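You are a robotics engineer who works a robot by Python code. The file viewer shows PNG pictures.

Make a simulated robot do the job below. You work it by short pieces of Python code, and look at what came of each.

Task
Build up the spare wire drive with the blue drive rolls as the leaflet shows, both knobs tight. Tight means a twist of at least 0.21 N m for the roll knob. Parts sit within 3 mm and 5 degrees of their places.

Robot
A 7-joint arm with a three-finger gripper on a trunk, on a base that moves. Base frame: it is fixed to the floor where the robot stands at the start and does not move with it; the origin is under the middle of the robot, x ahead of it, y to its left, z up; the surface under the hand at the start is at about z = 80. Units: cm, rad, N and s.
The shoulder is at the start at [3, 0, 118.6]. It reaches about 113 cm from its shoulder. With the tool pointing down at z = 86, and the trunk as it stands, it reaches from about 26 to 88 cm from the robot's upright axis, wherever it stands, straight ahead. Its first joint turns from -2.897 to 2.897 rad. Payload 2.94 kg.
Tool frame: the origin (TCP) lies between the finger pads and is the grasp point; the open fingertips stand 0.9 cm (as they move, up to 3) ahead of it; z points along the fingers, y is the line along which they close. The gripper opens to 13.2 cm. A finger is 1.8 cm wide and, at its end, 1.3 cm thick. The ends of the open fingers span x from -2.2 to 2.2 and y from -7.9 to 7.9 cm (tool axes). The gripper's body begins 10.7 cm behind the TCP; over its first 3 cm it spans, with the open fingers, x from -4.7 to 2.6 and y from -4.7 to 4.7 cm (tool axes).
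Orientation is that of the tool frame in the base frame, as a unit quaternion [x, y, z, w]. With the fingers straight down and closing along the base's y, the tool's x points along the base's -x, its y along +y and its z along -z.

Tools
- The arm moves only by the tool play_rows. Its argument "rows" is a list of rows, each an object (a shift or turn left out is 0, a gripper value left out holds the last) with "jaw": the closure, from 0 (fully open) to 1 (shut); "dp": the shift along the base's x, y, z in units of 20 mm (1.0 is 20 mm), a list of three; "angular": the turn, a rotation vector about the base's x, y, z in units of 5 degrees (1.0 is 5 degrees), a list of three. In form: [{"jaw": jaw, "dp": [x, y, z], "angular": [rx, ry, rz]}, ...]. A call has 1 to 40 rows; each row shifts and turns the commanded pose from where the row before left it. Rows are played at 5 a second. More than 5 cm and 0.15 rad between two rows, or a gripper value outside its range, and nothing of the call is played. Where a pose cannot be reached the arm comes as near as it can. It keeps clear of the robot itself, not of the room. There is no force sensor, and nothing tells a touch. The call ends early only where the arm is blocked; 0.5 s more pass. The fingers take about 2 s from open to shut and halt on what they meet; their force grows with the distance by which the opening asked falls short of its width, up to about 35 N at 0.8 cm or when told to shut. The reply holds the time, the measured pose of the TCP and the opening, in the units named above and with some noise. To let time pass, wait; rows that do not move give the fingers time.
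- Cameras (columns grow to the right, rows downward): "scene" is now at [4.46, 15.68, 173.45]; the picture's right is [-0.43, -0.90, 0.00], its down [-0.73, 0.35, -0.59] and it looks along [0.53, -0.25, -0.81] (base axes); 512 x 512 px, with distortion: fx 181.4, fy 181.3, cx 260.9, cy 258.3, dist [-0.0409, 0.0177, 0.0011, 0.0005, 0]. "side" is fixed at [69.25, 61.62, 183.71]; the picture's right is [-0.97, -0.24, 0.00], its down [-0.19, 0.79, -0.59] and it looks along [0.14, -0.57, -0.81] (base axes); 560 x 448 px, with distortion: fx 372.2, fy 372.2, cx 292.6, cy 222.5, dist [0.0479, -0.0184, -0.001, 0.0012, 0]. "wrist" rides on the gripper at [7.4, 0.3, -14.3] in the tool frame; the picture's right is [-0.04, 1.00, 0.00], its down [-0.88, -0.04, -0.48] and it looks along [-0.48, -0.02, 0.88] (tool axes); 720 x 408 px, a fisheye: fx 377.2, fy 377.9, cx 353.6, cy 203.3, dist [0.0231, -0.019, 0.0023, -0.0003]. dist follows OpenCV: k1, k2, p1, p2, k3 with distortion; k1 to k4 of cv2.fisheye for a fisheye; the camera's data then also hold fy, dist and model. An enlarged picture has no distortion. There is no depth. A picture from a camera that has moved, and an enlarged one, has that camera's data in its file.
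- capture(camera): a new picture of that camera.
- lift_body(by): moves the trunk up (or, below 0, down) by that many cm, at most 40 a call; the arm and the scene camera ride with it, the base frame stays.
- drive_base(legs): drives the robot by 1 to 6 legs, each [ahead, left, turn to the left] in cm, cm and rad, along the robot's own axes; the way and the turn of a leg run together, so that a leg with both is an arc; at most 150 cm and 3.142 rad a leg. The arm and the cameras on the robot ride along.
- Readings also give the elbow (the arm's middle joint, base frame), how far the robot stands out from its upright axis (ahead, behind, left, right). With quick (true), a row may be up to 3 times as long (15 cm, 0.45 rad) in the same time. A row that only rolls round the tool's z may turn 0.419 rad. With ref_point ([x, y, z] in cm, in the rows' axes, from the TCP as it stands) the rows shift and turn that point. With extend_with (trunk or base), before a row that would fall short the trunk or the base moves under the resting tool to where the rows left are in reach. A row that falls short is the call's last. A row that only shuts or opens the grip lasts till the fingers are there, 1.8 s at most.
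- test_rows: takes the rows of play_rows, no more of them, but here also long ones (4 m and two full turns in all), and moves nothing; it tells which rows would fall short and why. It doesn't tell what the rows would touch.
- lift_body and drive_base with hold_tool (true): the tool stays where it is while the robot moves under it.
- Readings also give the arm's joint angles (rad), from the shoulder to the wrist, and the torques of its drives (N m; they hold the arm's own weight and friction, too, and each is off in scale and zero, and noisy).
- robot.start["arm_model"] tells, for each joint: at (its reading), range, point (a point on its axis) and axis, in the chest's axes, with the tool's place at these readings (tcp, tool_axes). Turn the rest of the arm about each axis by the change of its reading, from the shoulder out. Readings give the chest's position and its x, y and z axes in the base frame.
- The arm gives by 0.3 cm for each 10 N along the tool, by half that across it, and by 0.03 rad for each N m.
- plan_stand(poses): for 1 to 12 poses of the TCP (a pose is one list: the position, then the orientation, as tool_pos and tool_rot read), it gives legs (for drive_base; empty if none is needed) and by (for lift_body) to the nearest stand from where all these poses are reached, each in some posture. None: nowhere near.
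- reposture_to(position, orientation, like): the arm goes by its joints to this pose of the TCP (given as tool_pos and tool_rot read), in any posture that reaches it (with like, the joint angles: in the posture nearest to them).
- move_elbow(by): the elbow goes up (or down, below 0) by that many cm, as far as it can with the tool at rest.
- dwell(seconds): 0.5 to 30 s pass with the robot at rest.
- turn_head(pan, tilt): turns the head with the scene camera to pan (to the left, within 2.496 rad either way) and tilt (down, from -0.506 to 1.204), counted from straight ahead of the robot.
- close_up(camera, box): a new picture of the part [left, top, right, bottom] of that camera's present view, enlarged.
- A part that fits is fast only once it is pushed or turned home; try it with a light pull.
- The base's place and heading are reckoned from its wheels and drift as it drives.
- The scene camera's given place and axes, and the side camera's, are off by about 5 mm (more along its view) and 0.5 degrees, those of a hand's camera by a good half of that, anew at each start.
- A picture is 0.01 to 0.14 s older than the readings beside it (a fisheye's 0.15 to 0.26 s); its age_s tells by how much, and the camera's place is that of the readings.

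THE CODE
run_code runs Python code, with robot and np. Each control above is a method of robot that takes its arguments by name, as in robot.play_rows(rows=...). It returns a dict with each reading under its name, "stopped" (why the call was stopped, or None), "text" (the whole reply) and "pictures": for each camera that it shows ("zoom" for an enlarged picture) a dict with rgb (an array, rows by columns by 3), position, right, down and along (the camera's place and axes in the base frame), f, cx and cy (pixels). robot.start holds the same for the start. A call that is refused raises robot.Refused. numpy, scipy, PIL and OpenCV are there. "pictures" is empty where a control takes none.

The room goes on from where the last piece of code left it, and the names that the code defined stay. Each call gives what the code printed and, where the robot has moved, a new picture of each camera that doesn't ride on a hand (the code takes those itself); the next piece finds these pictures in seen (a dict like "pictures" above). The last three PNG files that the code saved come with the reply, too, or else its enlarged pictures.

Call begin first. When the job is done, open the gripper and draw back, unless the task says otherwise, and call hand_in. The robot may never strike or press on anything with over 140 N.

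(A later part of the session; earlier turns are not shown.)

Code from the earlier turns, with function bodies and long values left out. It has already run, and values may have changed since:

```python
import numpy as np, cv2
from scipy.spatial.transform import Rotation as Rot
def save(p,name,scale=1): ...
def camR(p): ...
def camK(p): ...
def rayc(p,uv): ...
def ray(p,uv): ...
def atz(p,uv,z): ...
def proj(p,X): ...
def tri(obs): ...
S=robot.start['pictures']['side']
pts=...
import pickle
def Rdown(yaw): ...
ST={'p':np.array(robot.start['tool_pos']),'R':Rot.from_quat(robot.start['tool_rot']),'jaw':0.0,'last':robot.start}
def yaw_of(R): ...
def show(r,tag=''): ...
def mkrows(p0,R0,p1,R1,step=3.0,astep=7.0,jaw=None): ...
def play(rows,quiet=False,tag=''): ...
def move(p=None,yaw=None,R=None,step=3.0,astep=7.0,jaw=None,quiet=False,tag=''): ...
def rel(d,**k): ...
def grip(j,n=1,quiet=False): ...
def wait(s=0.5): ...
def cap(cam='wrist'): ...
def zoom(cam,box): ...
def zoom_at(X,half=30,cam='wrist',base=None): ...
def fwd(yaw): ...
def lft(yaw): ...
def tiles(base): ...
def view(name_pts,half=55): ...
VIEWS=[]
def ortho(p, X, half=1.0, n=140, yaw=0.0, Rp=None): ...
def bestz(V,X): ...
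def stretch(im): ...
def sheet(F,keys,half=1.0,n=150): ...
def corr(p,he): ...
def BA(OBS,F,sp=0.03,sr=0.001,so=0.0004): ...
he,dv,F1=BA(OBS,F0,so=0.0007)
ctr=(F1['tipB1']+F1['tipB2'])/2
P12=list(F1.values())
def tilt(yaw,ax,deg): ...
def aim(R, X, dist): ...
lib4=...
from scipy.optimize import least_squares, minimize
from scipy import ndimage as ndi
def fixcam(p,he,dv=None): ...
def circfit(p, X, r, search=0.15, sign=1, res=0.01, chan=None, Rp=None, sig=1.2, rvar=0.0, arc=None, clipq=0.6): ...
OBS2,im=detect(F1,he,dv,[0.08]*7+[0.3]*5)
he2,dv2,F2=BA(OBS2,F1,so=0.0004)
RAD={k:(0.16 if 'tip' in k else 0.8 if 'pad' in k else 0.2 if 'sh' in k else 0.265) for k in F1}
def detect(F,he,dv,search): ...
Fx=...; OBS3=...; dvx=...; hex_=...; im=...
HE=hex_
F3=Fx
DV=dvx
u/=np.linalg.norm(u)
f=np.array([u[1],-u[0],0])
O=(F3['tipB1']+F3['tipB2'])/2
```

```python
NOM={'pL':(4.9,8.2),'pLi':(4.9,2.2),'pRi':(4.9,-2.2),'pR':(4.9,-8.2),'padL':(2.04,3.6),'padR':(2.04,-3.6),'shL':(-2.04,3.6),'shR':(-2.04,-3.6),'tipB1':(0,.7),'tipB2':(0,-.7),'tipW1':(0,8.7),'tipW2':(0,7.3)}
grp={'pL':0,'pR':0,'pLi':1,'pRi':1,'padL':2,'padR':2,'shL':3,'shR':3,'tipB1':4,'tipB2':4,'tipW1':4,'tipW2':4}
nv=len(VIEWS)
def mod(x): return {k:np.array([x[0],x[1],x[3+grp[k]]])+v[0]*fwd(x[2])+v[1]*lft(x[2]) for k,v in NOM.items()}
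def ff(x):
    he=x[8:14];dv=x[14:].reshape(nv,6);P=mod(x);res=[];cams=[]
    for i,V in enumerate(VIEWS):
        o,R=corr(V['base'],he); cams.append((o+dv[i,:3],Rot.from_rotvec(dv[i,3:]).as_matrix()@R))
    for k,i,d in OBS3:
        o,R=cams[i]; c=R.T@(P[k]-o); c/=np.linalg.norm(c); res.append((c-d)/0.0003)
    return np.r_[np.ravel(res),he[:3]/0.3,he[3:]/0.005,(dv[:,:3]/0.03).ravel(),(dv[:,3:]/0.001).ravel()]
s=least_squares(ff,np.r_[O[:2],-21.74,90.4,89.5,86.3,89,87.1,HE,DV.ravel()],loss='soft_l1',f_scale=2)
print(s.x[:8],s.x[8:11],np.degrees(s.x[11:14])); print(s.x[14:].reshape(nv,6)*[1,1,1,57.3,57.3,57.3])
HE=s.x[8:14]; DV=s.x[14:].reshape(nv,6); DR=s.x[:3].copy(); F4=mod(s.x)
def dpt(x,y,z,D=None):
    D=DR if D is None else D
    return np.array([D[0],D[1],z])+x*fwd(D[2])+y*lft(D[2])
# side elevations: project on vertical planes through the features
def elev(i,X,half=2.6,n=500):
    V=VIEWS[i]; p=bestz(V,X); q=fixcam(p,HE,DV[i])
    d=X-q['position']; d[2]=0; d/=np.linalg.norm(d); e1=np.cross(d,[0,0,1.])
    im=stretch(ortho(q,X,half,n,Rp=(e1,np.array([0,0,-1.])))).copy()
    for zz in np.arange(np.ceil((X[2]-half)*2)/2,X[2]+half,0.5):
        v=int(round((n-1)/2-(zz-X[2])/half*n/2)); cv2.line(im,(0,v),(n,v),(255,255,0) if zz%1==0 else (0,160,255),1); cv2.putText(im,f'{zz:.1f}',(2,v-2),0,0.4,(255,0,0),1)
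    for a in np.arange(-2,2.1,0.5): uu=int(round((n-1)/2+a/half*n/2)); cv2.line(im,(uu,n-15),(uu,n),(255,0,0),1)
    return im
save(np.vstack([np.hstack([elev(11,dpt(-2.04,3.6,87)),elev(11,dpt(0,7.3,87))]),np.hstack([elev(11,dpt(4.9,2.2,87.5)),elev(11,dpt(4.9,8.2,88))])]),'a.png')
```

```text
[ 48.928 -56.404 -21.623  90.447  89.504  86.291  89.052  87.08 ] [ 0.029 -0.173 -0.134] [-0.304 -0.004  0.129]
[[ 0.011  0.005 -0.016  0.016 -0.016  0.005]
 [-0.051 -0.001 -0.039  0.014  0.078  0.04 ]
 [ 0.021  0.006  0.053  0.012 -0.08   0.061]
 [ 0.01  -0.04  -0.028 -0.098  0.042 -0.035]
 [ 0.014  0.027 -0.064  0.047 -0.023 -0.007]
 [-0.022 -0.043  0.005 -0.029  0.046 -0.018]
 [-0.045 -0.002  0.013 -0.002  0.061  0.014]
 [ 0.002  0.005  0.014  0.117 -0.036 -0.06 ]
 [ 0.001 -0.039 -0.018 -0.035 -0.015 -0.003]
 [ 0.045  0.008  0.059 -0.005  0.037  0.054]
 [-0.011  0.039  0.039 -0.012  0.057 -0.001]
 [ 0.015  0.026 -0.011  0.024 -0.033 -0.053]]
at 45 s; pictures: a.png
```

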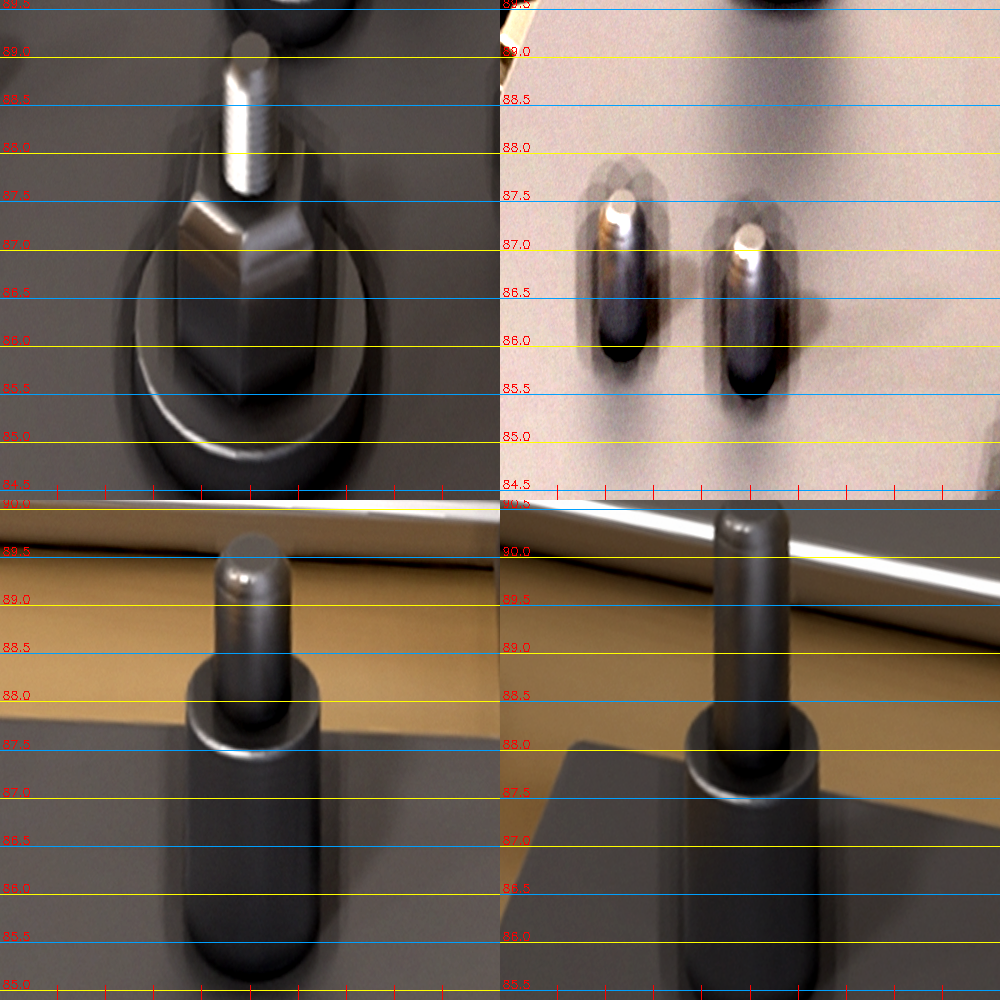

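```python
move([45,-40,112],yaw=-22)
move([60,5,125],yaw=-90)
GR={}
for j in (0.4,0.6,0.75,0.85,1.0):
    r=grip(j); r=wait(0.5)
    b=cap(); sd=zoom_at(np.array(r['tool_pos'])+[0,0,3],48,'side'); sc=zoom_at(np.array(r['tool_pos'])+[0,0,3],30,'scene')
    zw=zoom('wrist',[234,60,474,300])
    GR[j]=(r,b,sd,sc,zw); print(j,r['opening'])
save(np.vstack([np.hstack([GR[j][1]['rgb'] for j in (0.4,0.6)]),np.hstack([GR[j][1]['rgb'] for j in (0.85,1.0)])]),'a.png')
save(np.hstack([GR[j][2]['rgb'] for j in (0.6,0.85,1.0)]),'b.png')
save(np.hstack([GR[j][4]['rgb'] for j in (0.75,0.85)]),'c.png')
```

```text
t 47.3 pos [44.52, -39.87, 112.38] err [-0.48  0.13  0.38] yaw [-21.9   -0.16   0.2 ] roterr [ 0.2  -0.16  0.1 ] open 13.19 stop None
 t 52.0 pos [59.87, 5.11, 124.9] err [-0.13  0.11 -0.1 ] yaw [-89.68   0.    -0.  ] roterr [-0.   -0.    0.32] open 13.19 stop None
grip t 53.9 pos [59.78, 5.0, 125.0] err [-0.22 -0.    0.  ] yaw [-89.68  -0.08  -0.24] roterr [-0.24 -0.08  0.32] open 7.91 stop None
0.4 7.91
grip t 55.5 pos [59.93, 5.14, 124.87] err [-0.07  0.14 -0.13] yaw [-89.68  -0.    -0.32] roterr [-0.32 -0.    0.32] open 5.36 stop None
0.6 5.36
grip t 56.8 pos [59.9, 5.13, 124.9] err [-0.1   0.13 -0.1 ] yaw [-89.76   0.08   0.08] roterr [0.08 0.08 0.24] open 3.31 stop None
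0.75 3.31
grip t 58.0 pos [59.79, 5.09, 125.03] err [-0.21  0.09  0.03] yaw [-89.76   0.08   0.08] roterr [0.08 0.08 0.24] open 2.01 stop None
0.85 2.01
grip t 59.5 pos [59.95, 5.05, 124.97] err [-0.05  0.05 -0.03] yaw [-89.76   0.16  -0.  ] roterr [-0.    0.16  0.24] open 0.0 stop None
1.0 0.0
at 60 s; pictures: scene, side, a.png, b.png, c.png
```

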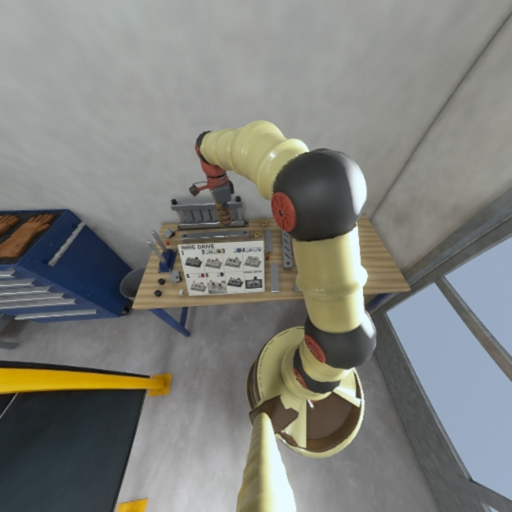

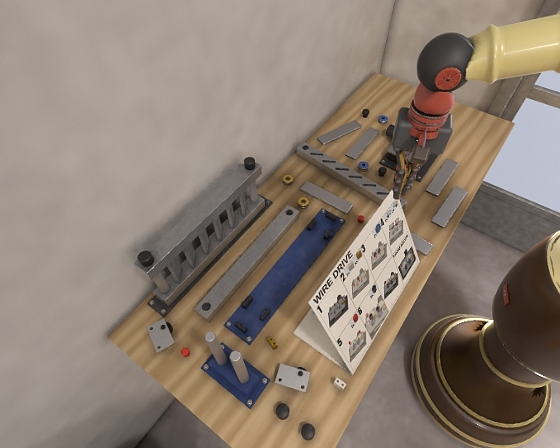

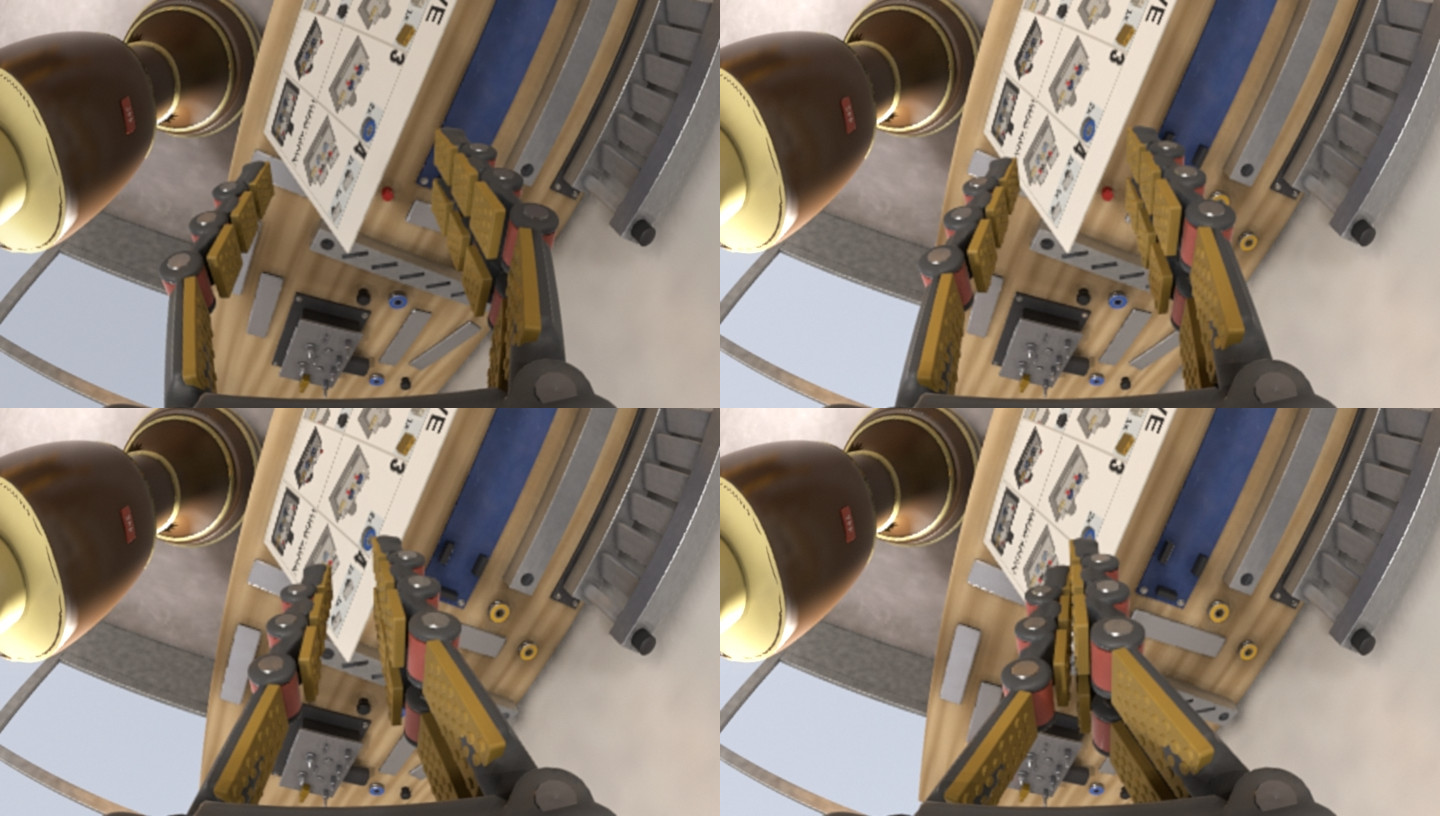

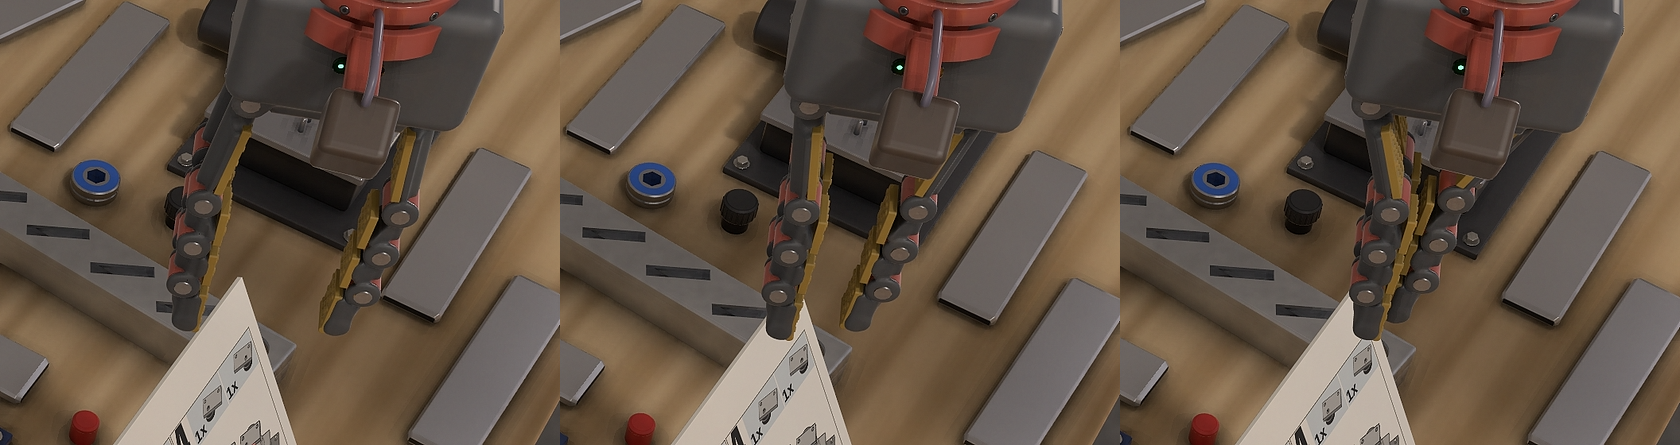

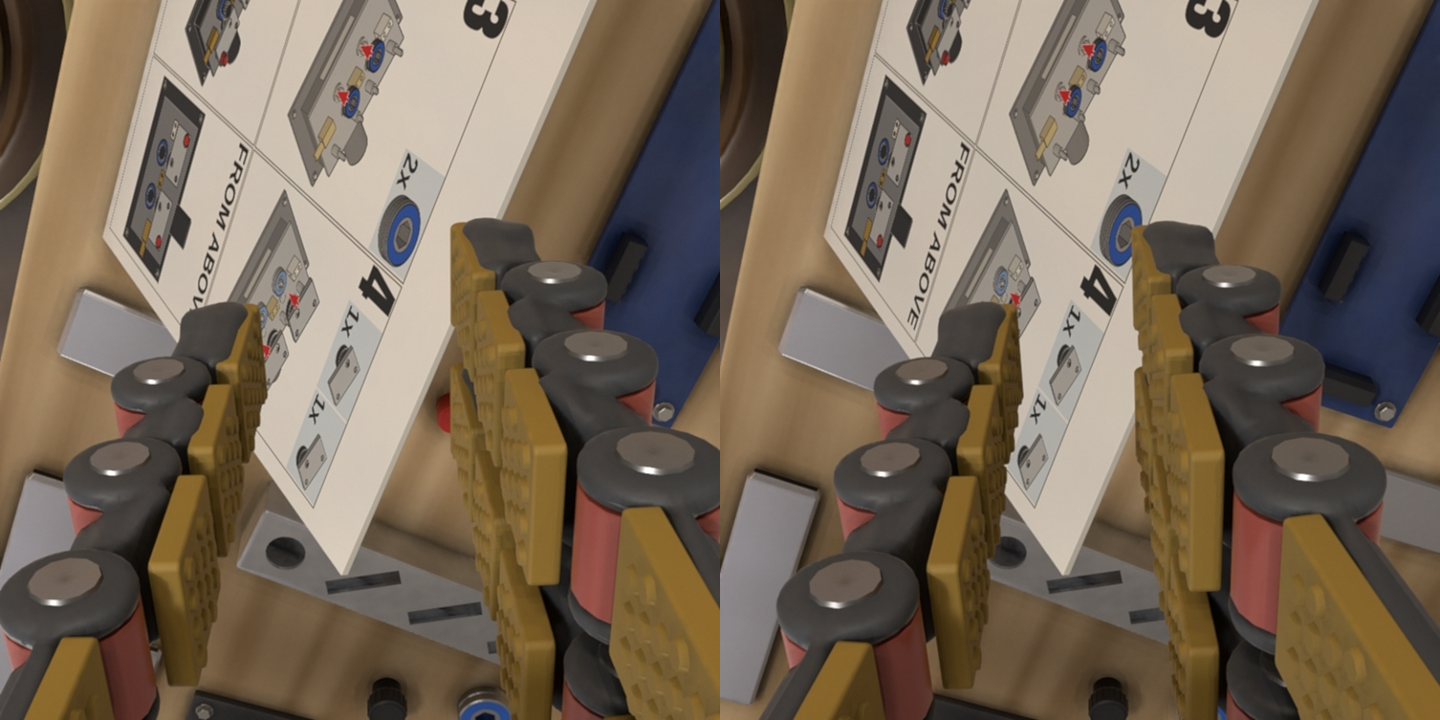

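```python
# camera in the tool frame, averaged over all views
Ts=[];Rs=[]
for V in VIEWS:
    Rt=Rot.from_quat(V['rd']['tool_rot']); Ts.append(Rt.inv().apply(np.array(V['base']['position'])-V['rd']['tool_pos'])); Rs.append((Rt.inv()*Rot.from_matrix(camR(V['base']))).as_quat())
CT0=np.mean(Ts,0); CR0=Rot.from_quat(Rs).mean(); print(CT0,np.std(Ts,0),CR0.as_matrix().T)
CT=CT0+CR0.apply(HE[:3]); CR=CR0*Rot.from_rotvec(HE[3:]); print(CT,CR.as_matrix().T)
def intool(p):
    q=dict(p); q['position']=CT; q['right'],q['down'],q['along']=CR.as_matrix().T; return q
def atx(p,uv,x,ax=0):
    d=ray(p,uv); o=np.array(p['position']); return o+d*(x-o[ax])/d[ax]
for j,a,b in [(0.75,(261,306),(452,224)),(0.85,(297,306),(414,227))]:
    q=intool(GR[j][4]); print(j,atx(q,a,0.9),atx(q,b,2.2))
print('shut');
def both(j):
    r,b,sd,sc,zw=GR[j]
    return np.hstack([cv2.resize(sd['rgb'][150:400,130:410],None,fx=2.5,fy=2.5,interpolation=cv2.INTER_CUBIC)[:600],cv2.resize(zw['rgb'][180:420,200:500],None,fx=2.5,fy=2.5,interpolation=cv2.INTER_CUBIC)])
save(both(0.85),'a.png'); save(both(1.0),'b.png'); save(np.hstack([GR[j][3]['rgb'] for j in (0.6,0.85,1.0)]),'c.png')
```

```text
[  7.306   0.302 -14.347] [0.147 0.146 0.082] [[-0.043  0.999 -0.   ]
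 [-0.879 -0.038 -0.476]
 [-0.475 -0.02   0.88 ]]
[  7.521   0.34  -14.383] [[-0.045  0.999 -0.001]
 [-0.876 -0.04  -0.48 ]
 [-0.48  -0.021  0.877]]
0.75 [ 0.9   -1.624  2.425] [2.2   1.666 2.429]
0.85 [ 0.9   -0.999  2.353] [2.2   1.033 2.359]
shut
at 60 s; pictures: a.png, b.png, c.png
```

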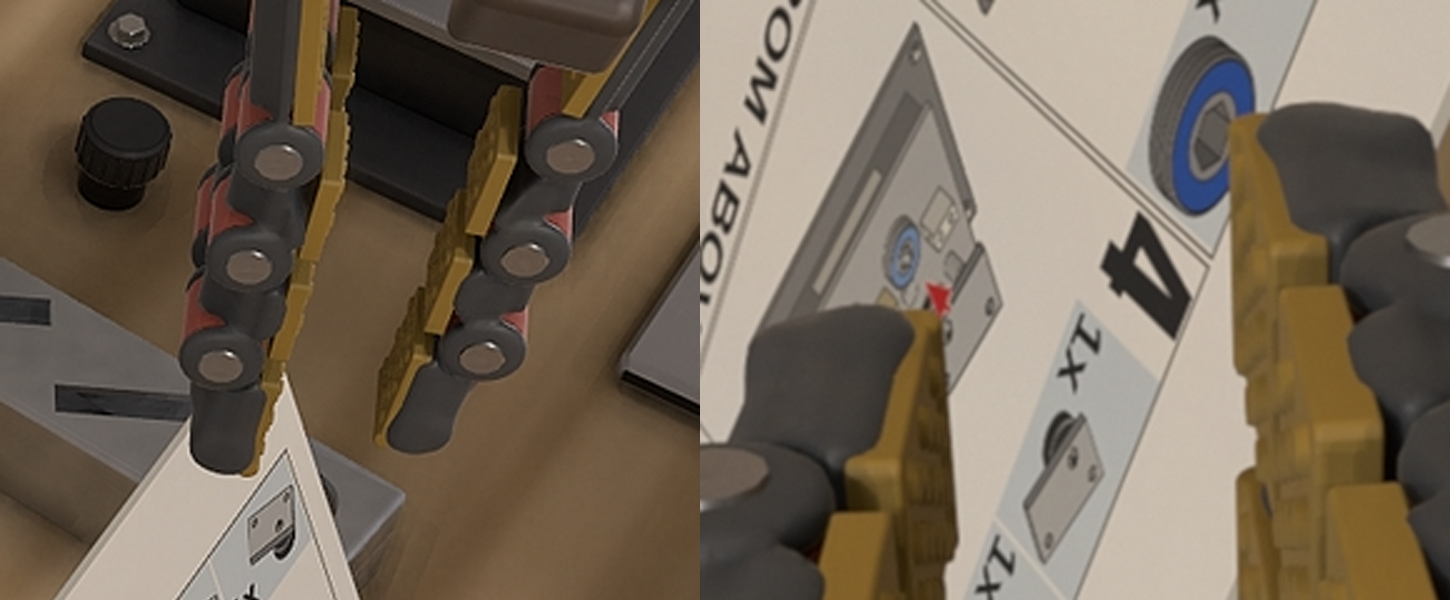

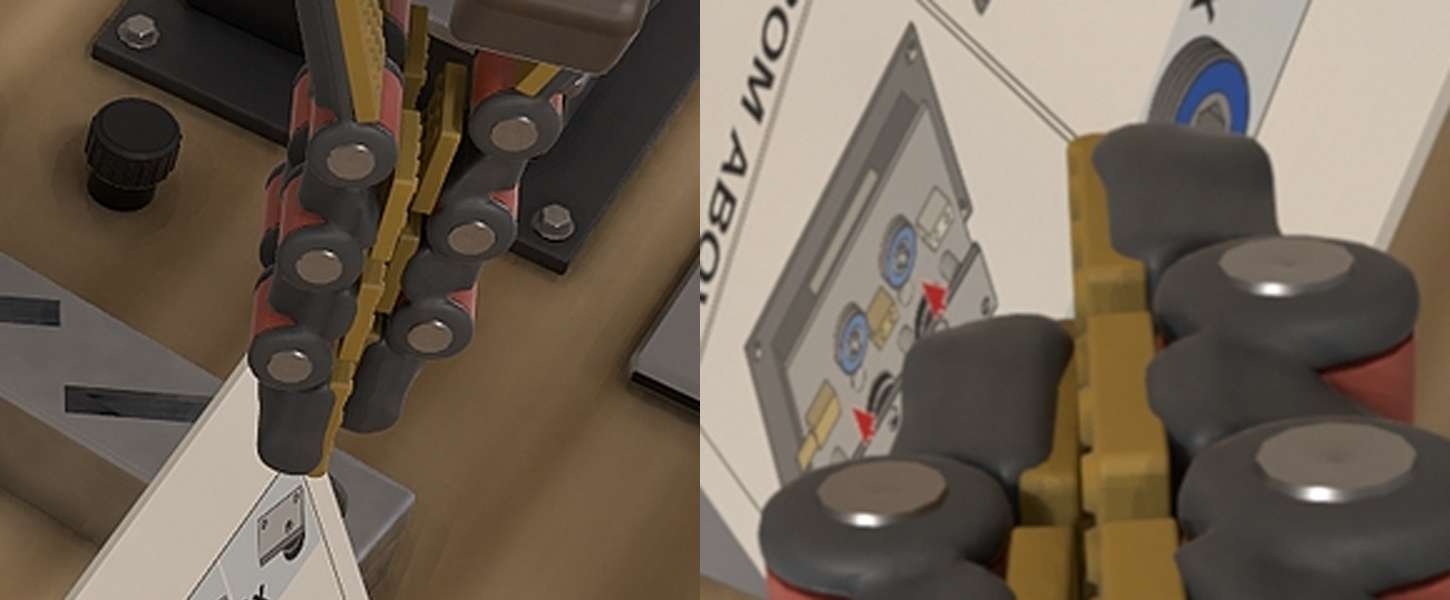

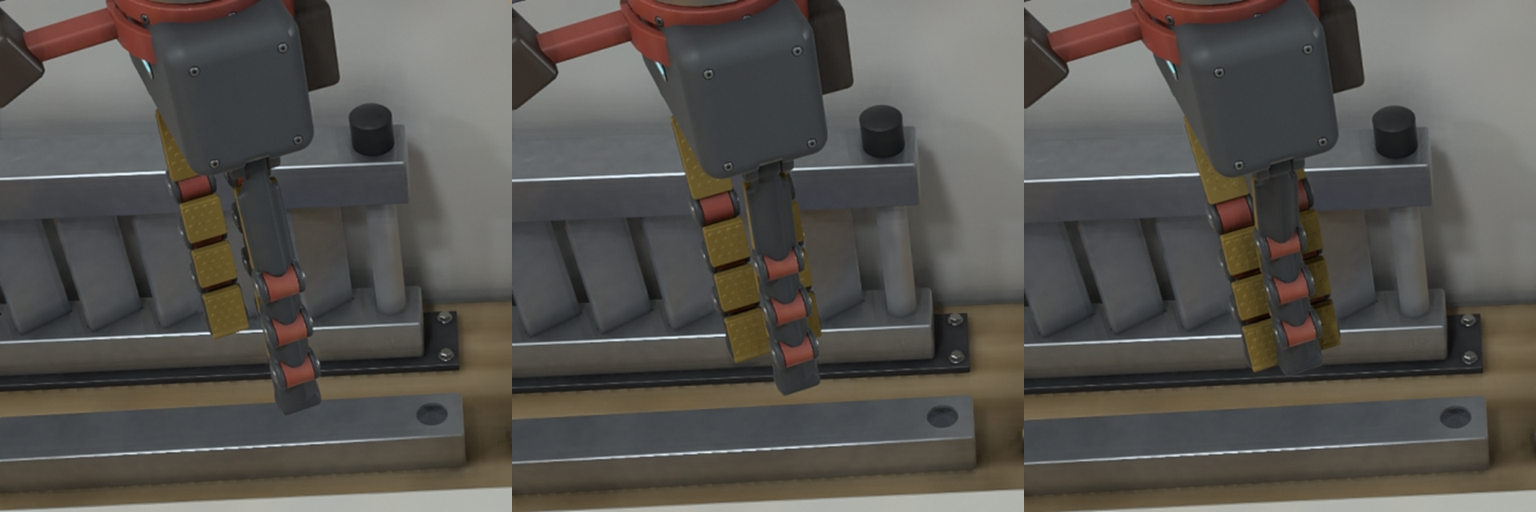

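```python
for V,T,q in zip(VIEWS,Ts,Rs):
    Rt=Rot.from_quat(V['rd']['tool_rot']); Rc=Rot.from_matrix(camR(V['base']))*CR0.inv()
    pc=np.array(V['base']['position'])-Rc.apply([7.4,0.3,-14.3])
    print(np.round(yaw_of(Rt),2),np.round(yaw_of(Rc),2),V['rd']['tool_pos'],pc,pc-V['rd']['tool_pos'])
for j in GR:
    r,b=GR[j][:2]; Rc=Rot.from_matrix(camR(b))*CR0.inv(); print(r['tool_pos'],np.array(b['position'])-Rc.apply([7.4,0.3,-14.3]),yaw_of(Rc),r['joint angles'])
```

```text
[-22.04   0.13  -0.09] [-22.02   0.11  -0.13] [47.92, -50.07, 107.94] [ 47.859 -50.184 108.053] [-0.061 -0.114  0.113]
[-22.04   0.13  -0.09] [-22.06   0.09  -0.12] [44.61, -54.86, 100.06] [ 44.744 -54.968 100.137] [ 0.134 -0.108  0.077]
[23.18  0.05  0.22] [23.1   0.17  0.21] [44.86, -57.81, 101.06] [ 44.691 -57.89  101.069] [-0.169 -0.08   0.009]
[67.98 -0.1   0.06] [68.03 -0.15  0.07] [46.22, -61.8, 103.17] [ 46.004 -61.803 103.196] [-0.216 -0.003  0.026]
[-67.     0.03   0.16] [-66.94   0.15   0.23] [47.23, -53.4, 101.23] [ 47.194 -53.599 101.325] [-0.036 -0.199  0.095]
[-111.92   -0.09    0.06] [-111.89   -0.13    0.13] [50.31, -51.48, 101.06] [ 50.306 -51.613 101.188] [-0.004 -0.133  0.128]
[-170.02    0.09   -0.24] [-169.98    0.03   -0.13] [51.39, -55.62, 101.11] [ 51.384 -55.855 101.116] [-0.006 -0.235  0.006]
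[-109.41  -10.01   26.46] [-109.53   -9.97   26.25] [49.22, -55.85, 100.15] [ 49.112 -56.045 100.22 ] [-0.108 -0.195  0.07 ]
[-113.82  -23.02   -9.56] [-113.83  -23.05   -9.64] [46.64, -46.58, 100.3] [ 46.555 -46.911 100.32 ] [-0.085 -0.331  0.02 ]
[-114.04   23.17   10.07] [-114.05   23.06   10.05] [57.51, -51.11, 100.13] [ 57.252 -51.322 100.135] [-0.258 -0.212  0.005]
[-111.76    0.25   -0.03] [-111.79    0.24   -0.1 ] [54.71, -42.03, 115.61] [ 54.825 -42.275 115.484] [ 0.115 -0.245 -0.126]
[-22.71 -13.83  -5.97] [-22.68 -13.82  -5.99] [36.97, -51.05, 100.29] [ 36.785 -51.224 100.401] [-0.185 -0.174  0.111]
[59.81, 5.01, 124.99] [ 59.845   4.918 125.001] [-89.693   0.059  -0.163] [-0.089, 0.138, 0.267, 1.463, -0.002, 1.271, 1.656]
[59.93, 5.14, 124.87] [ 59.747   5.015 124.974] [-89.724   0.194  -0.177] [-0.089, 0.141, 0.267, 1.459, -0.003, 1.272, 1.656]
[59.89, 5.12, 124.91] [ 59.817   4.881 124.948] [-89.678   0.02    0.17 ] [-0.086, 0.138, 0.267, 1.463, 0.003, 1.269, 1.651]
[59.8, 5.08, 125.03] [ 59.74    4.82  124.954] [-89.741  -0.065   0.046] [-0.086, 0.138, 0.267, 1.464, 0.002, 1.269, 1.651]
[59.95, 5.05, 124.97] [ 59.775   4.974 125.063] [-89.705   0.093  -0.02 ] [-0.087, 0.14, 0.267, 1.461, 0.002, 1.272, 1.653]
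at 60 s; pictures: none, as the robot has not moved
```

```python
TN=fwd(-21.7); TT=lft(-21.7)
def tab(X): X=np.array(X); return np.array([X[...,0]*TN[0]+X[...,1]*TN[1],X[...,0]*TT[0]+X[...,1]*TT[1],X[...,2]]).T
def untab(d,l,z): return d*TN+l*TT+np.array([0,0,z])
c=cap('scene')
for k,uv in {'legfoot':(187,334),'legfoot2':(183,310),'ypost':(168,383),'ypost2':(140,502),'cab':(127,315)}.items(): print(k,tab(atz(c,uv,0)))
for k,uv in {'tl':(132,308),'tr':(411,291),'bl':(160,223)}.items(): print(k,tab(atz(c,uv,80)))
print('leaf top',tab(tri([(c,(177,244)),(S,(307,303))])[0]),tab(tri([(c,(263,240)),(S,(394,187))])[0]))
save(zoom('scene',[100,280,400,512]),'a.png',2)
save(zoom('side',[330,170,560,448]),'b.png',1.5)
for k,v in pts.items(): print(k,tab(atz(S,v,81.5 if 'corner' not in k else 80)))
```

```text
legfoot [43.302 81.109  0.   ]
legfoot2 [66.444 88.942  0.   ]
ypost [ 6.241 90.077  0.   ]
ypost2 [-50.822  91.858   0.   ]
cab [ 64.372 143.402   0.   ]
tl [37.766 83.727 80.   ]
tr [ 38.114 -73.173  80.   ]
bl [104.432  86.109  80.   ]
leaf top [ 58.506  53.573 106.942] [ 58.477  11.463 106.69 ]
white [45.237 56.804 81.5  ]
brass [65.805 58.66  81.5  ]
armA [56.231 62.62  81.5  ]
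armB [92.042 75.208 81.5  ]
cap1 [83.479 74.152 81.5  ]
cap2 [66.567  7.039 81.5  ]
roll1 [ 78.635 -15.936  81.5  ]
roll2 [ 85.42  -44.261  81.5  ]
knob1 [ 71.341 -16.604  81.5  ]
knob2 [ 93.22  -43.647  81.5  ]
corner1 [104.569  83.714  80.   ]
corner2 [104.385 -73.84   80.   ]
corner3 [ 40.195 -74.683  80.   ]
edge [38.647 68.7   81.5  ]
drive [ 66.875 -35.652  81.5  ]
leaf1 [62.401 53.507 81.5  ]
leaf2 [42.386 55.626 81.5  ]
post1 [78.02  70.624 81.5  ]
post2 [66.337 70.716 81.5  ]
at 60 s; pictures: a.png, b.png
```

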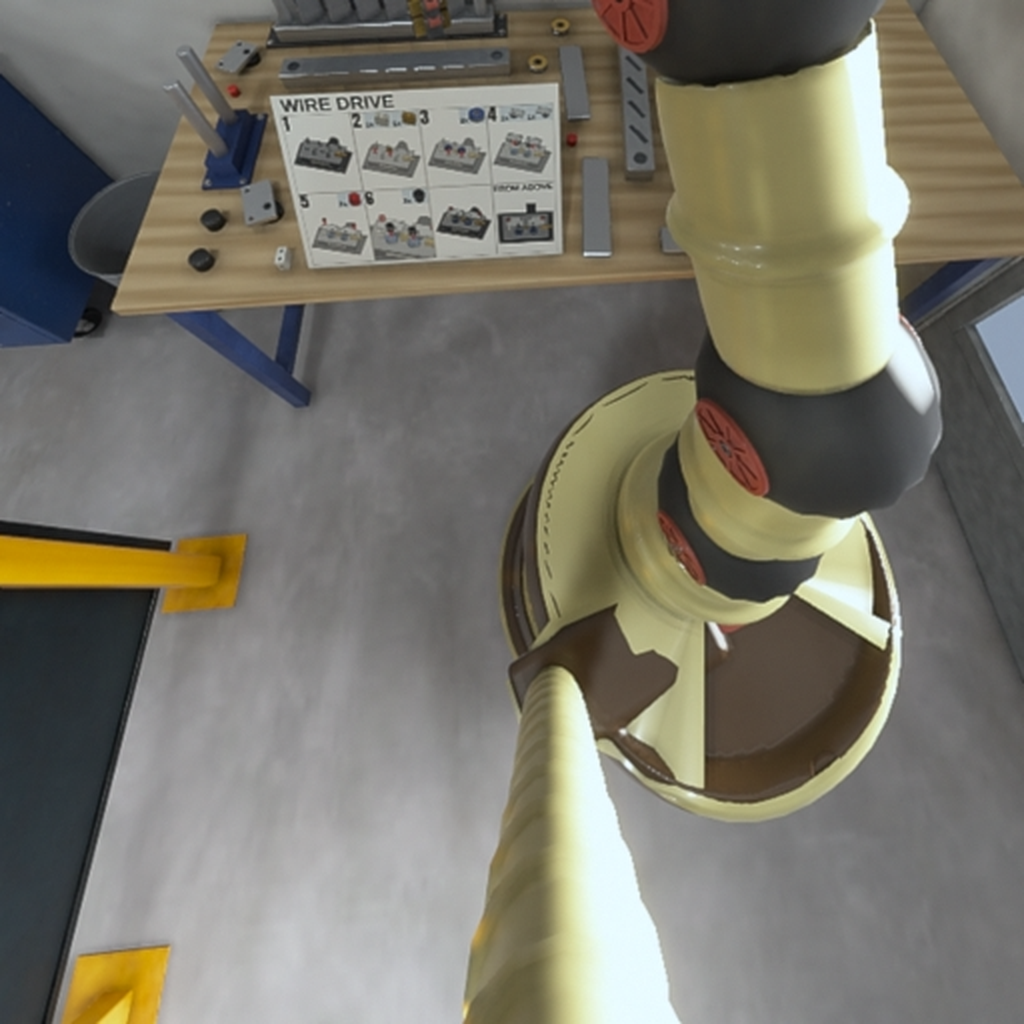

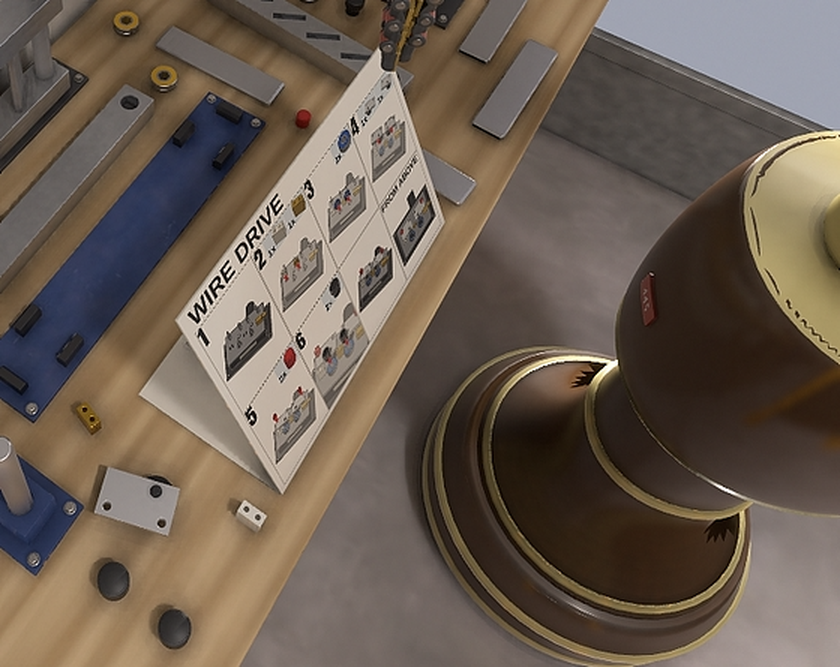

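```python
lib5 = r'''
ZN={'pL':90.447,'pR':90.447,'pLi':89.504,'pRi':89.504,'padL':86.291,'padR':86.291,'shL':89.052,'shR':89.052,'tipB1':87.08,'tipB2':87.08,'tipW1':87.08,'tipW2':87.08}
def wcap():
    return fixcam(cap('wrist'),HE)
def wzoom(X,half,base):
    return fixcam(zoom_at(X,half,'wrist',base),HE)
def toolpose(p):
    R=Rot.from_matrix(camR(p))*CR.inv(); return np.array(p['position'])-R.apply(CT),R
def feat(k,D): return dpt(*NOM[k],ZN[k],D)
def findfeat(q,k,X,search):
    return circfit(q,X,RAD[k],search,sign=0 if ('sh' in k or k[:2] in('pL','pR')) else 1,clipq=0.5)
def fitD(found,D0):
    def f(x): return np.ravel([(feat(k,x)-X)[:2] for k,X in found.items()])
    s=least_squares(f,D0,loss='soft_l1',f_scale=0.02); return s.x,s.fun.reshape(-1,2)
'''
open('lib5.py','w').write(lib5); exec(lib5)
CT=np.array([7.4,0.3,-14.3])+CR0.apply(HE[:3])
grip(0.6)
move([45,-40,115],yaw=-112)
move(dpt(0,0,96),yaw=-111.6)
def probe(tag):
    wait(0.5); b=wcap(); q=wzoom(dpt(0,0,87),75,b)
    found={k:findfeat(q,k,feat(k,DR),0.2 if 'pad' in k else 0.15)[0] for k in ['tipB1','tipB2','padL']}
    D,res=fitD(found,DR); tp,tR=toolpose(b)
    print(tag,'cmd',ST['p'],'read-cmd',np.array(ST['last']['tool_pos'])-ST['p'],'cam-cmd',tp-ST['p'],np.round((tR*ST['R'].inv()).as_rotvec(degrees=True),2),'drive',D-DR,np.abs(res).max().round(3))
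    return q
q=probe('0'); save(q,'a.png')
for i in range(3):
    rel([0,0,0],quiet=True); probe('null')
for i in range(3):
    rel([0,0,-0.2],quiet=True); probe('down')
for i in range(3):
    rel([0.05,0,0],quiet=True); probe('x')
```

```text
grip t 61.2 pos [59.98, 5.04, 124.98] err [-0.02  0.04 -0.02] yaw [-89.67   0.32  -0.33] roterr [-0.32  0.32  0.32] open 5.25 stop None
 t 65.9 pos [44.67, -39.75, 114.91] err [-0.33  0.25 -0.09] yaw [-111.86   -0.09    0.06] roterr [ 0.06 -0.1   0.14] open 5.25 stop None
 t 68.7 pos [48.83, -56.29, 95.8] err [-0.1   0.11 -0.2 ] yaw [-111.86   -0.03    0.16] roterr [ 0.16 -0.03 -0.26] open 5.25 stop None
0 cmd [ 48.928 -56.404  96.   ] read-cmd [-0.108  0.144 -0.17 ] cam-cmd [-0.202 -0.117 -0.027] [ 0.19 -0.09 -0.2 ] drive [-0.001 -0.    -0.226] 0.001
null cmd [ 48.928 -56.404  96.   ] read-cmd [-0.068  0.164 -0.01 ] cam-cmd [-0.428 -0.035  0.059] [ 0.19  0.04 -0.22] drive [-0.165  0.06  -0.21 ] 0.001
null cmd [ 48.928 -56.404  96.   ] read-cmd [-0.068  0.154 -0.01 ] cam-cmd [-0.429 -0.035  0.059] [ 0.2   0.05 -0.22] drive [-0.166  0.061 -0.207] 0.001
null cmd [ 48.928 -56.404  96.   ] read-cmd [-0.068  0.154 -0.01 ] cam-cmd [-0.428 -0.035  0.059] [ 0.2   0.04 -0.22] drive [-0.164  0.062 -0.21 ] 0.001
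down cmd [ 48.928 -56.404  95.8  ] read-cmd [-0.218  0.124 -0.03 ] cam-cmd [-0.302 -0.115  0.035] [ 0.09 -0.07 -0.15] drive [-0.01  -0.052 -0.178] 0.002
down cmd [ 48.928 -56.404  95.6  ] read-cmd [-0.258  0.194  0.07 ] cam-cmd [-0.338 -0.042  0.083] [ 0.14 -0.   -0.15] drive [-0.041 -0.022 -0.153] 0.007
down cmd [ 48.928 -56.404  95.4  ] read-cmd [-0.198  0.094 -0.03 ] cam-cmd [-0.212 -0.18   0.098] [ 0.09 -0.04 -0.25] drive [ 0.049 -0.138 -0.262] 0.003
x cmd [ 48.978 -56.404  95.4  ] read-cmd [-0.178  0.154 -0.07 ] cam-cmd [-0.289 -0.028 -0.046] [ 0.23  0.02 -0.2 ] drive [-0.007  0.061 -0.199] 0.01
x cmd [ 49.028 -56.404  95.4  ] read-cmd [-0.228  0.154 -0.07 ] cam-cmd [-0.329 -0.028 -0.046] [ 0.23  0.02 -0.2 ] drive [ 0.001  0.06  -0.189] 0.01
x cmd [ 49.078 -56.404  95.4  ] read-cmd [-0.178  0.134  0.05 ] cam-cmd [-0.376 -0.047 -0.065] [ 0.08 -0.11 -0.18] drive [-0.037  0.003 -0.219] 0.012
at 78 s; pictures: scene, side, a.png
```

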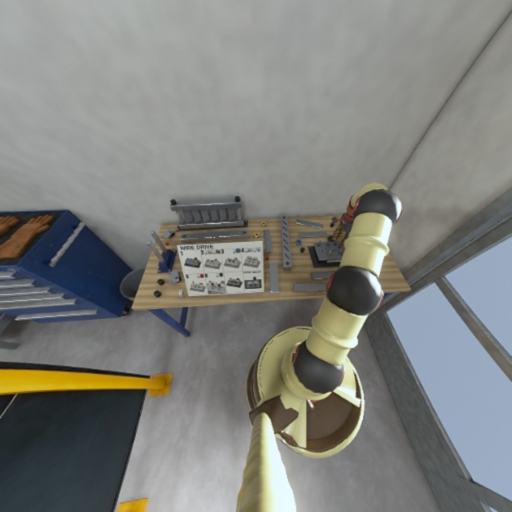

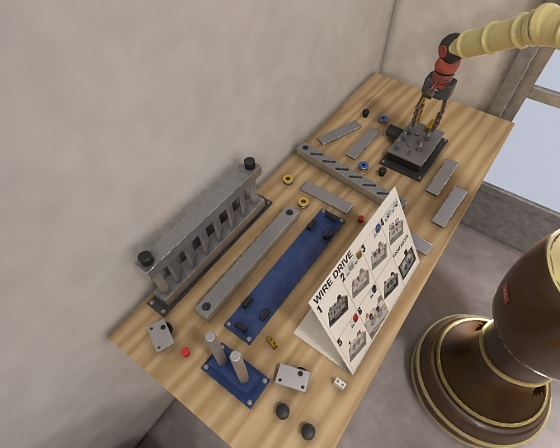

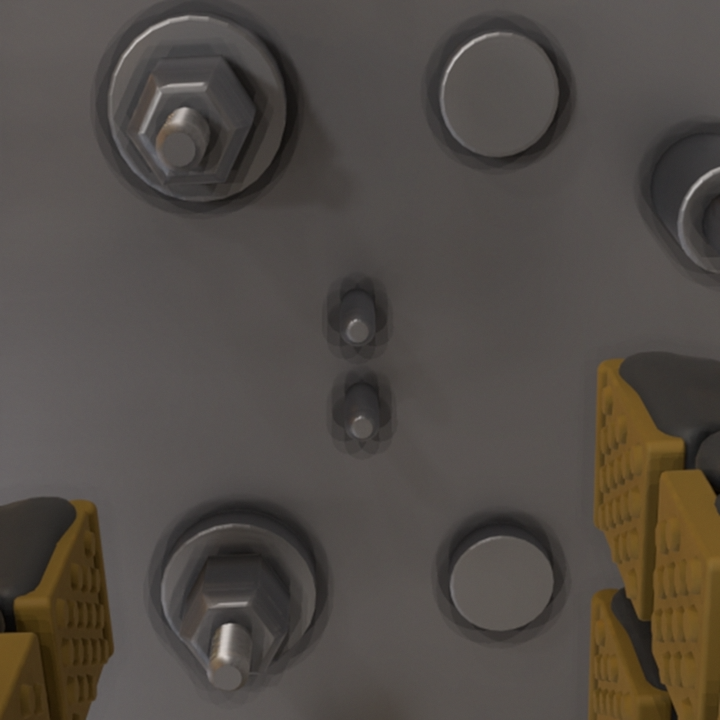

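```python
lib6 = r'''
def odo(): return np.array(ST['last']['robot x, y, heading'],float)
def drive_to(d,l,head=0.0):
    o=odo(); t=untab(d,l,0)[:2]-o[:2]; c,s=np.cos(o[2]),np.sin(o[2])
    r=robot.drive_base(legs=[[float(c*t[0]+s*t[1]),float(-s*t[0]+c*t[1]),0.0]])
    ST['last']=r; n=odo(); Rz=Rot.from_euler('z',n[2]-o[2])
    ST['p']=np.r_[n[:2],0]+Rz.apply(ST['p']-np.r_[o[:2],0]); ST['R']=Rz*ST['R']
    show(r,'drive'); print('base',n,tab(np.r_[n[:2],0]),r['stands out'])
    if r['stopped']: print(r['text']); raise RuntimeError('stopped')
    return r
'''
open('lib6.py','w').write(lib6); exec(lib6)
rel([0,0,22])
move(untab(42,0,118),yaw=-22)
drive_to(1,50)
```

```text
t 80.3 pos [48.86, -56.14, 117.38] err [-0.22  0.26 -0.02] yaw [-111.86   -0.09    0.06] roterr [ 0.06 -0.09 -0.26] open 5.25 stop None
 t 84.1 pos [38.69, -15.18, 117.91] err [-0.33  0.35 -0.09] yaw [-22.15   0.13  -0.09] roterr [-0.09  0.13 -0.15] open 5.25 stop None
drive t 87.1 pos [58.66, 31.03, 118.0] err [-0.15  0.33 -0.  ] yaw [-22.01   0.11   0.02] roterr [0.02 0.11 0.1 ] open 5.25 stop None
base [19.81  46.48   0.004] [ 1.22  50.511  0.   ] [44.8, 29.6, 27.3, 27.3]
at 87 s; pictures: scene, side
```

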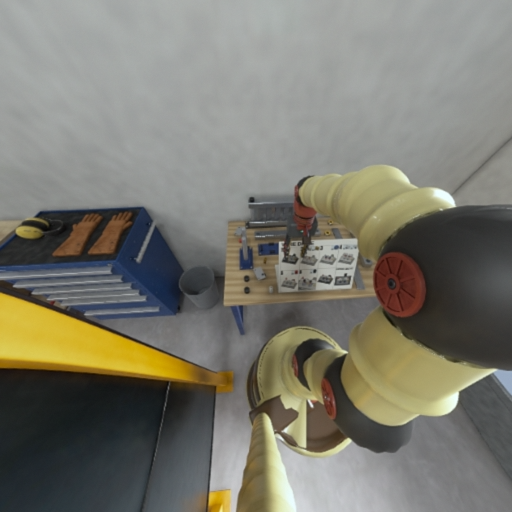

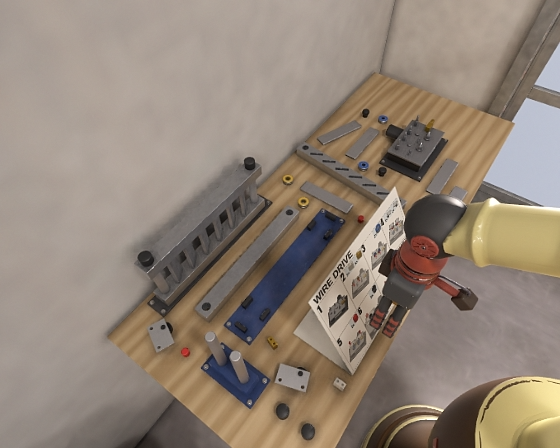

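```python
move(untab(36,38,112),yaw=-22); wait()
b=wcap(); save(b,'a.png',1.5)
def leafpt(u,v): # u from left edge (0..42), v from top (0..31)
    return untab(58.5-16*v/31.4,53.6-u,107-27*v/31.4)
def flat(q,u,v,half,n=1000):
    up=leafpt(0,0)-leafpt(0,1)
    return ortho(q,leafpt(u,v),half,n,Rp=(-TT,-up/np.linalg.norm(up)))
q=wzoom(leafpt(16,11),115,b); save(flat(q,16,11,7),'b.png')
q=wzoom(leafpt(16,23),80,b); save(flat(q,16,23,7),'c.png')
```

```text
t 89.4 pos [47.61, 22.42, 111.96] err [ 0.11  0.42 -0.04] yaw [-21.9   0.   -0. ] roterr [-0.   0.   0.1] open 5.25 stop None
at 90 s; pictures: scene, side, a.png, b.png, c.png
```

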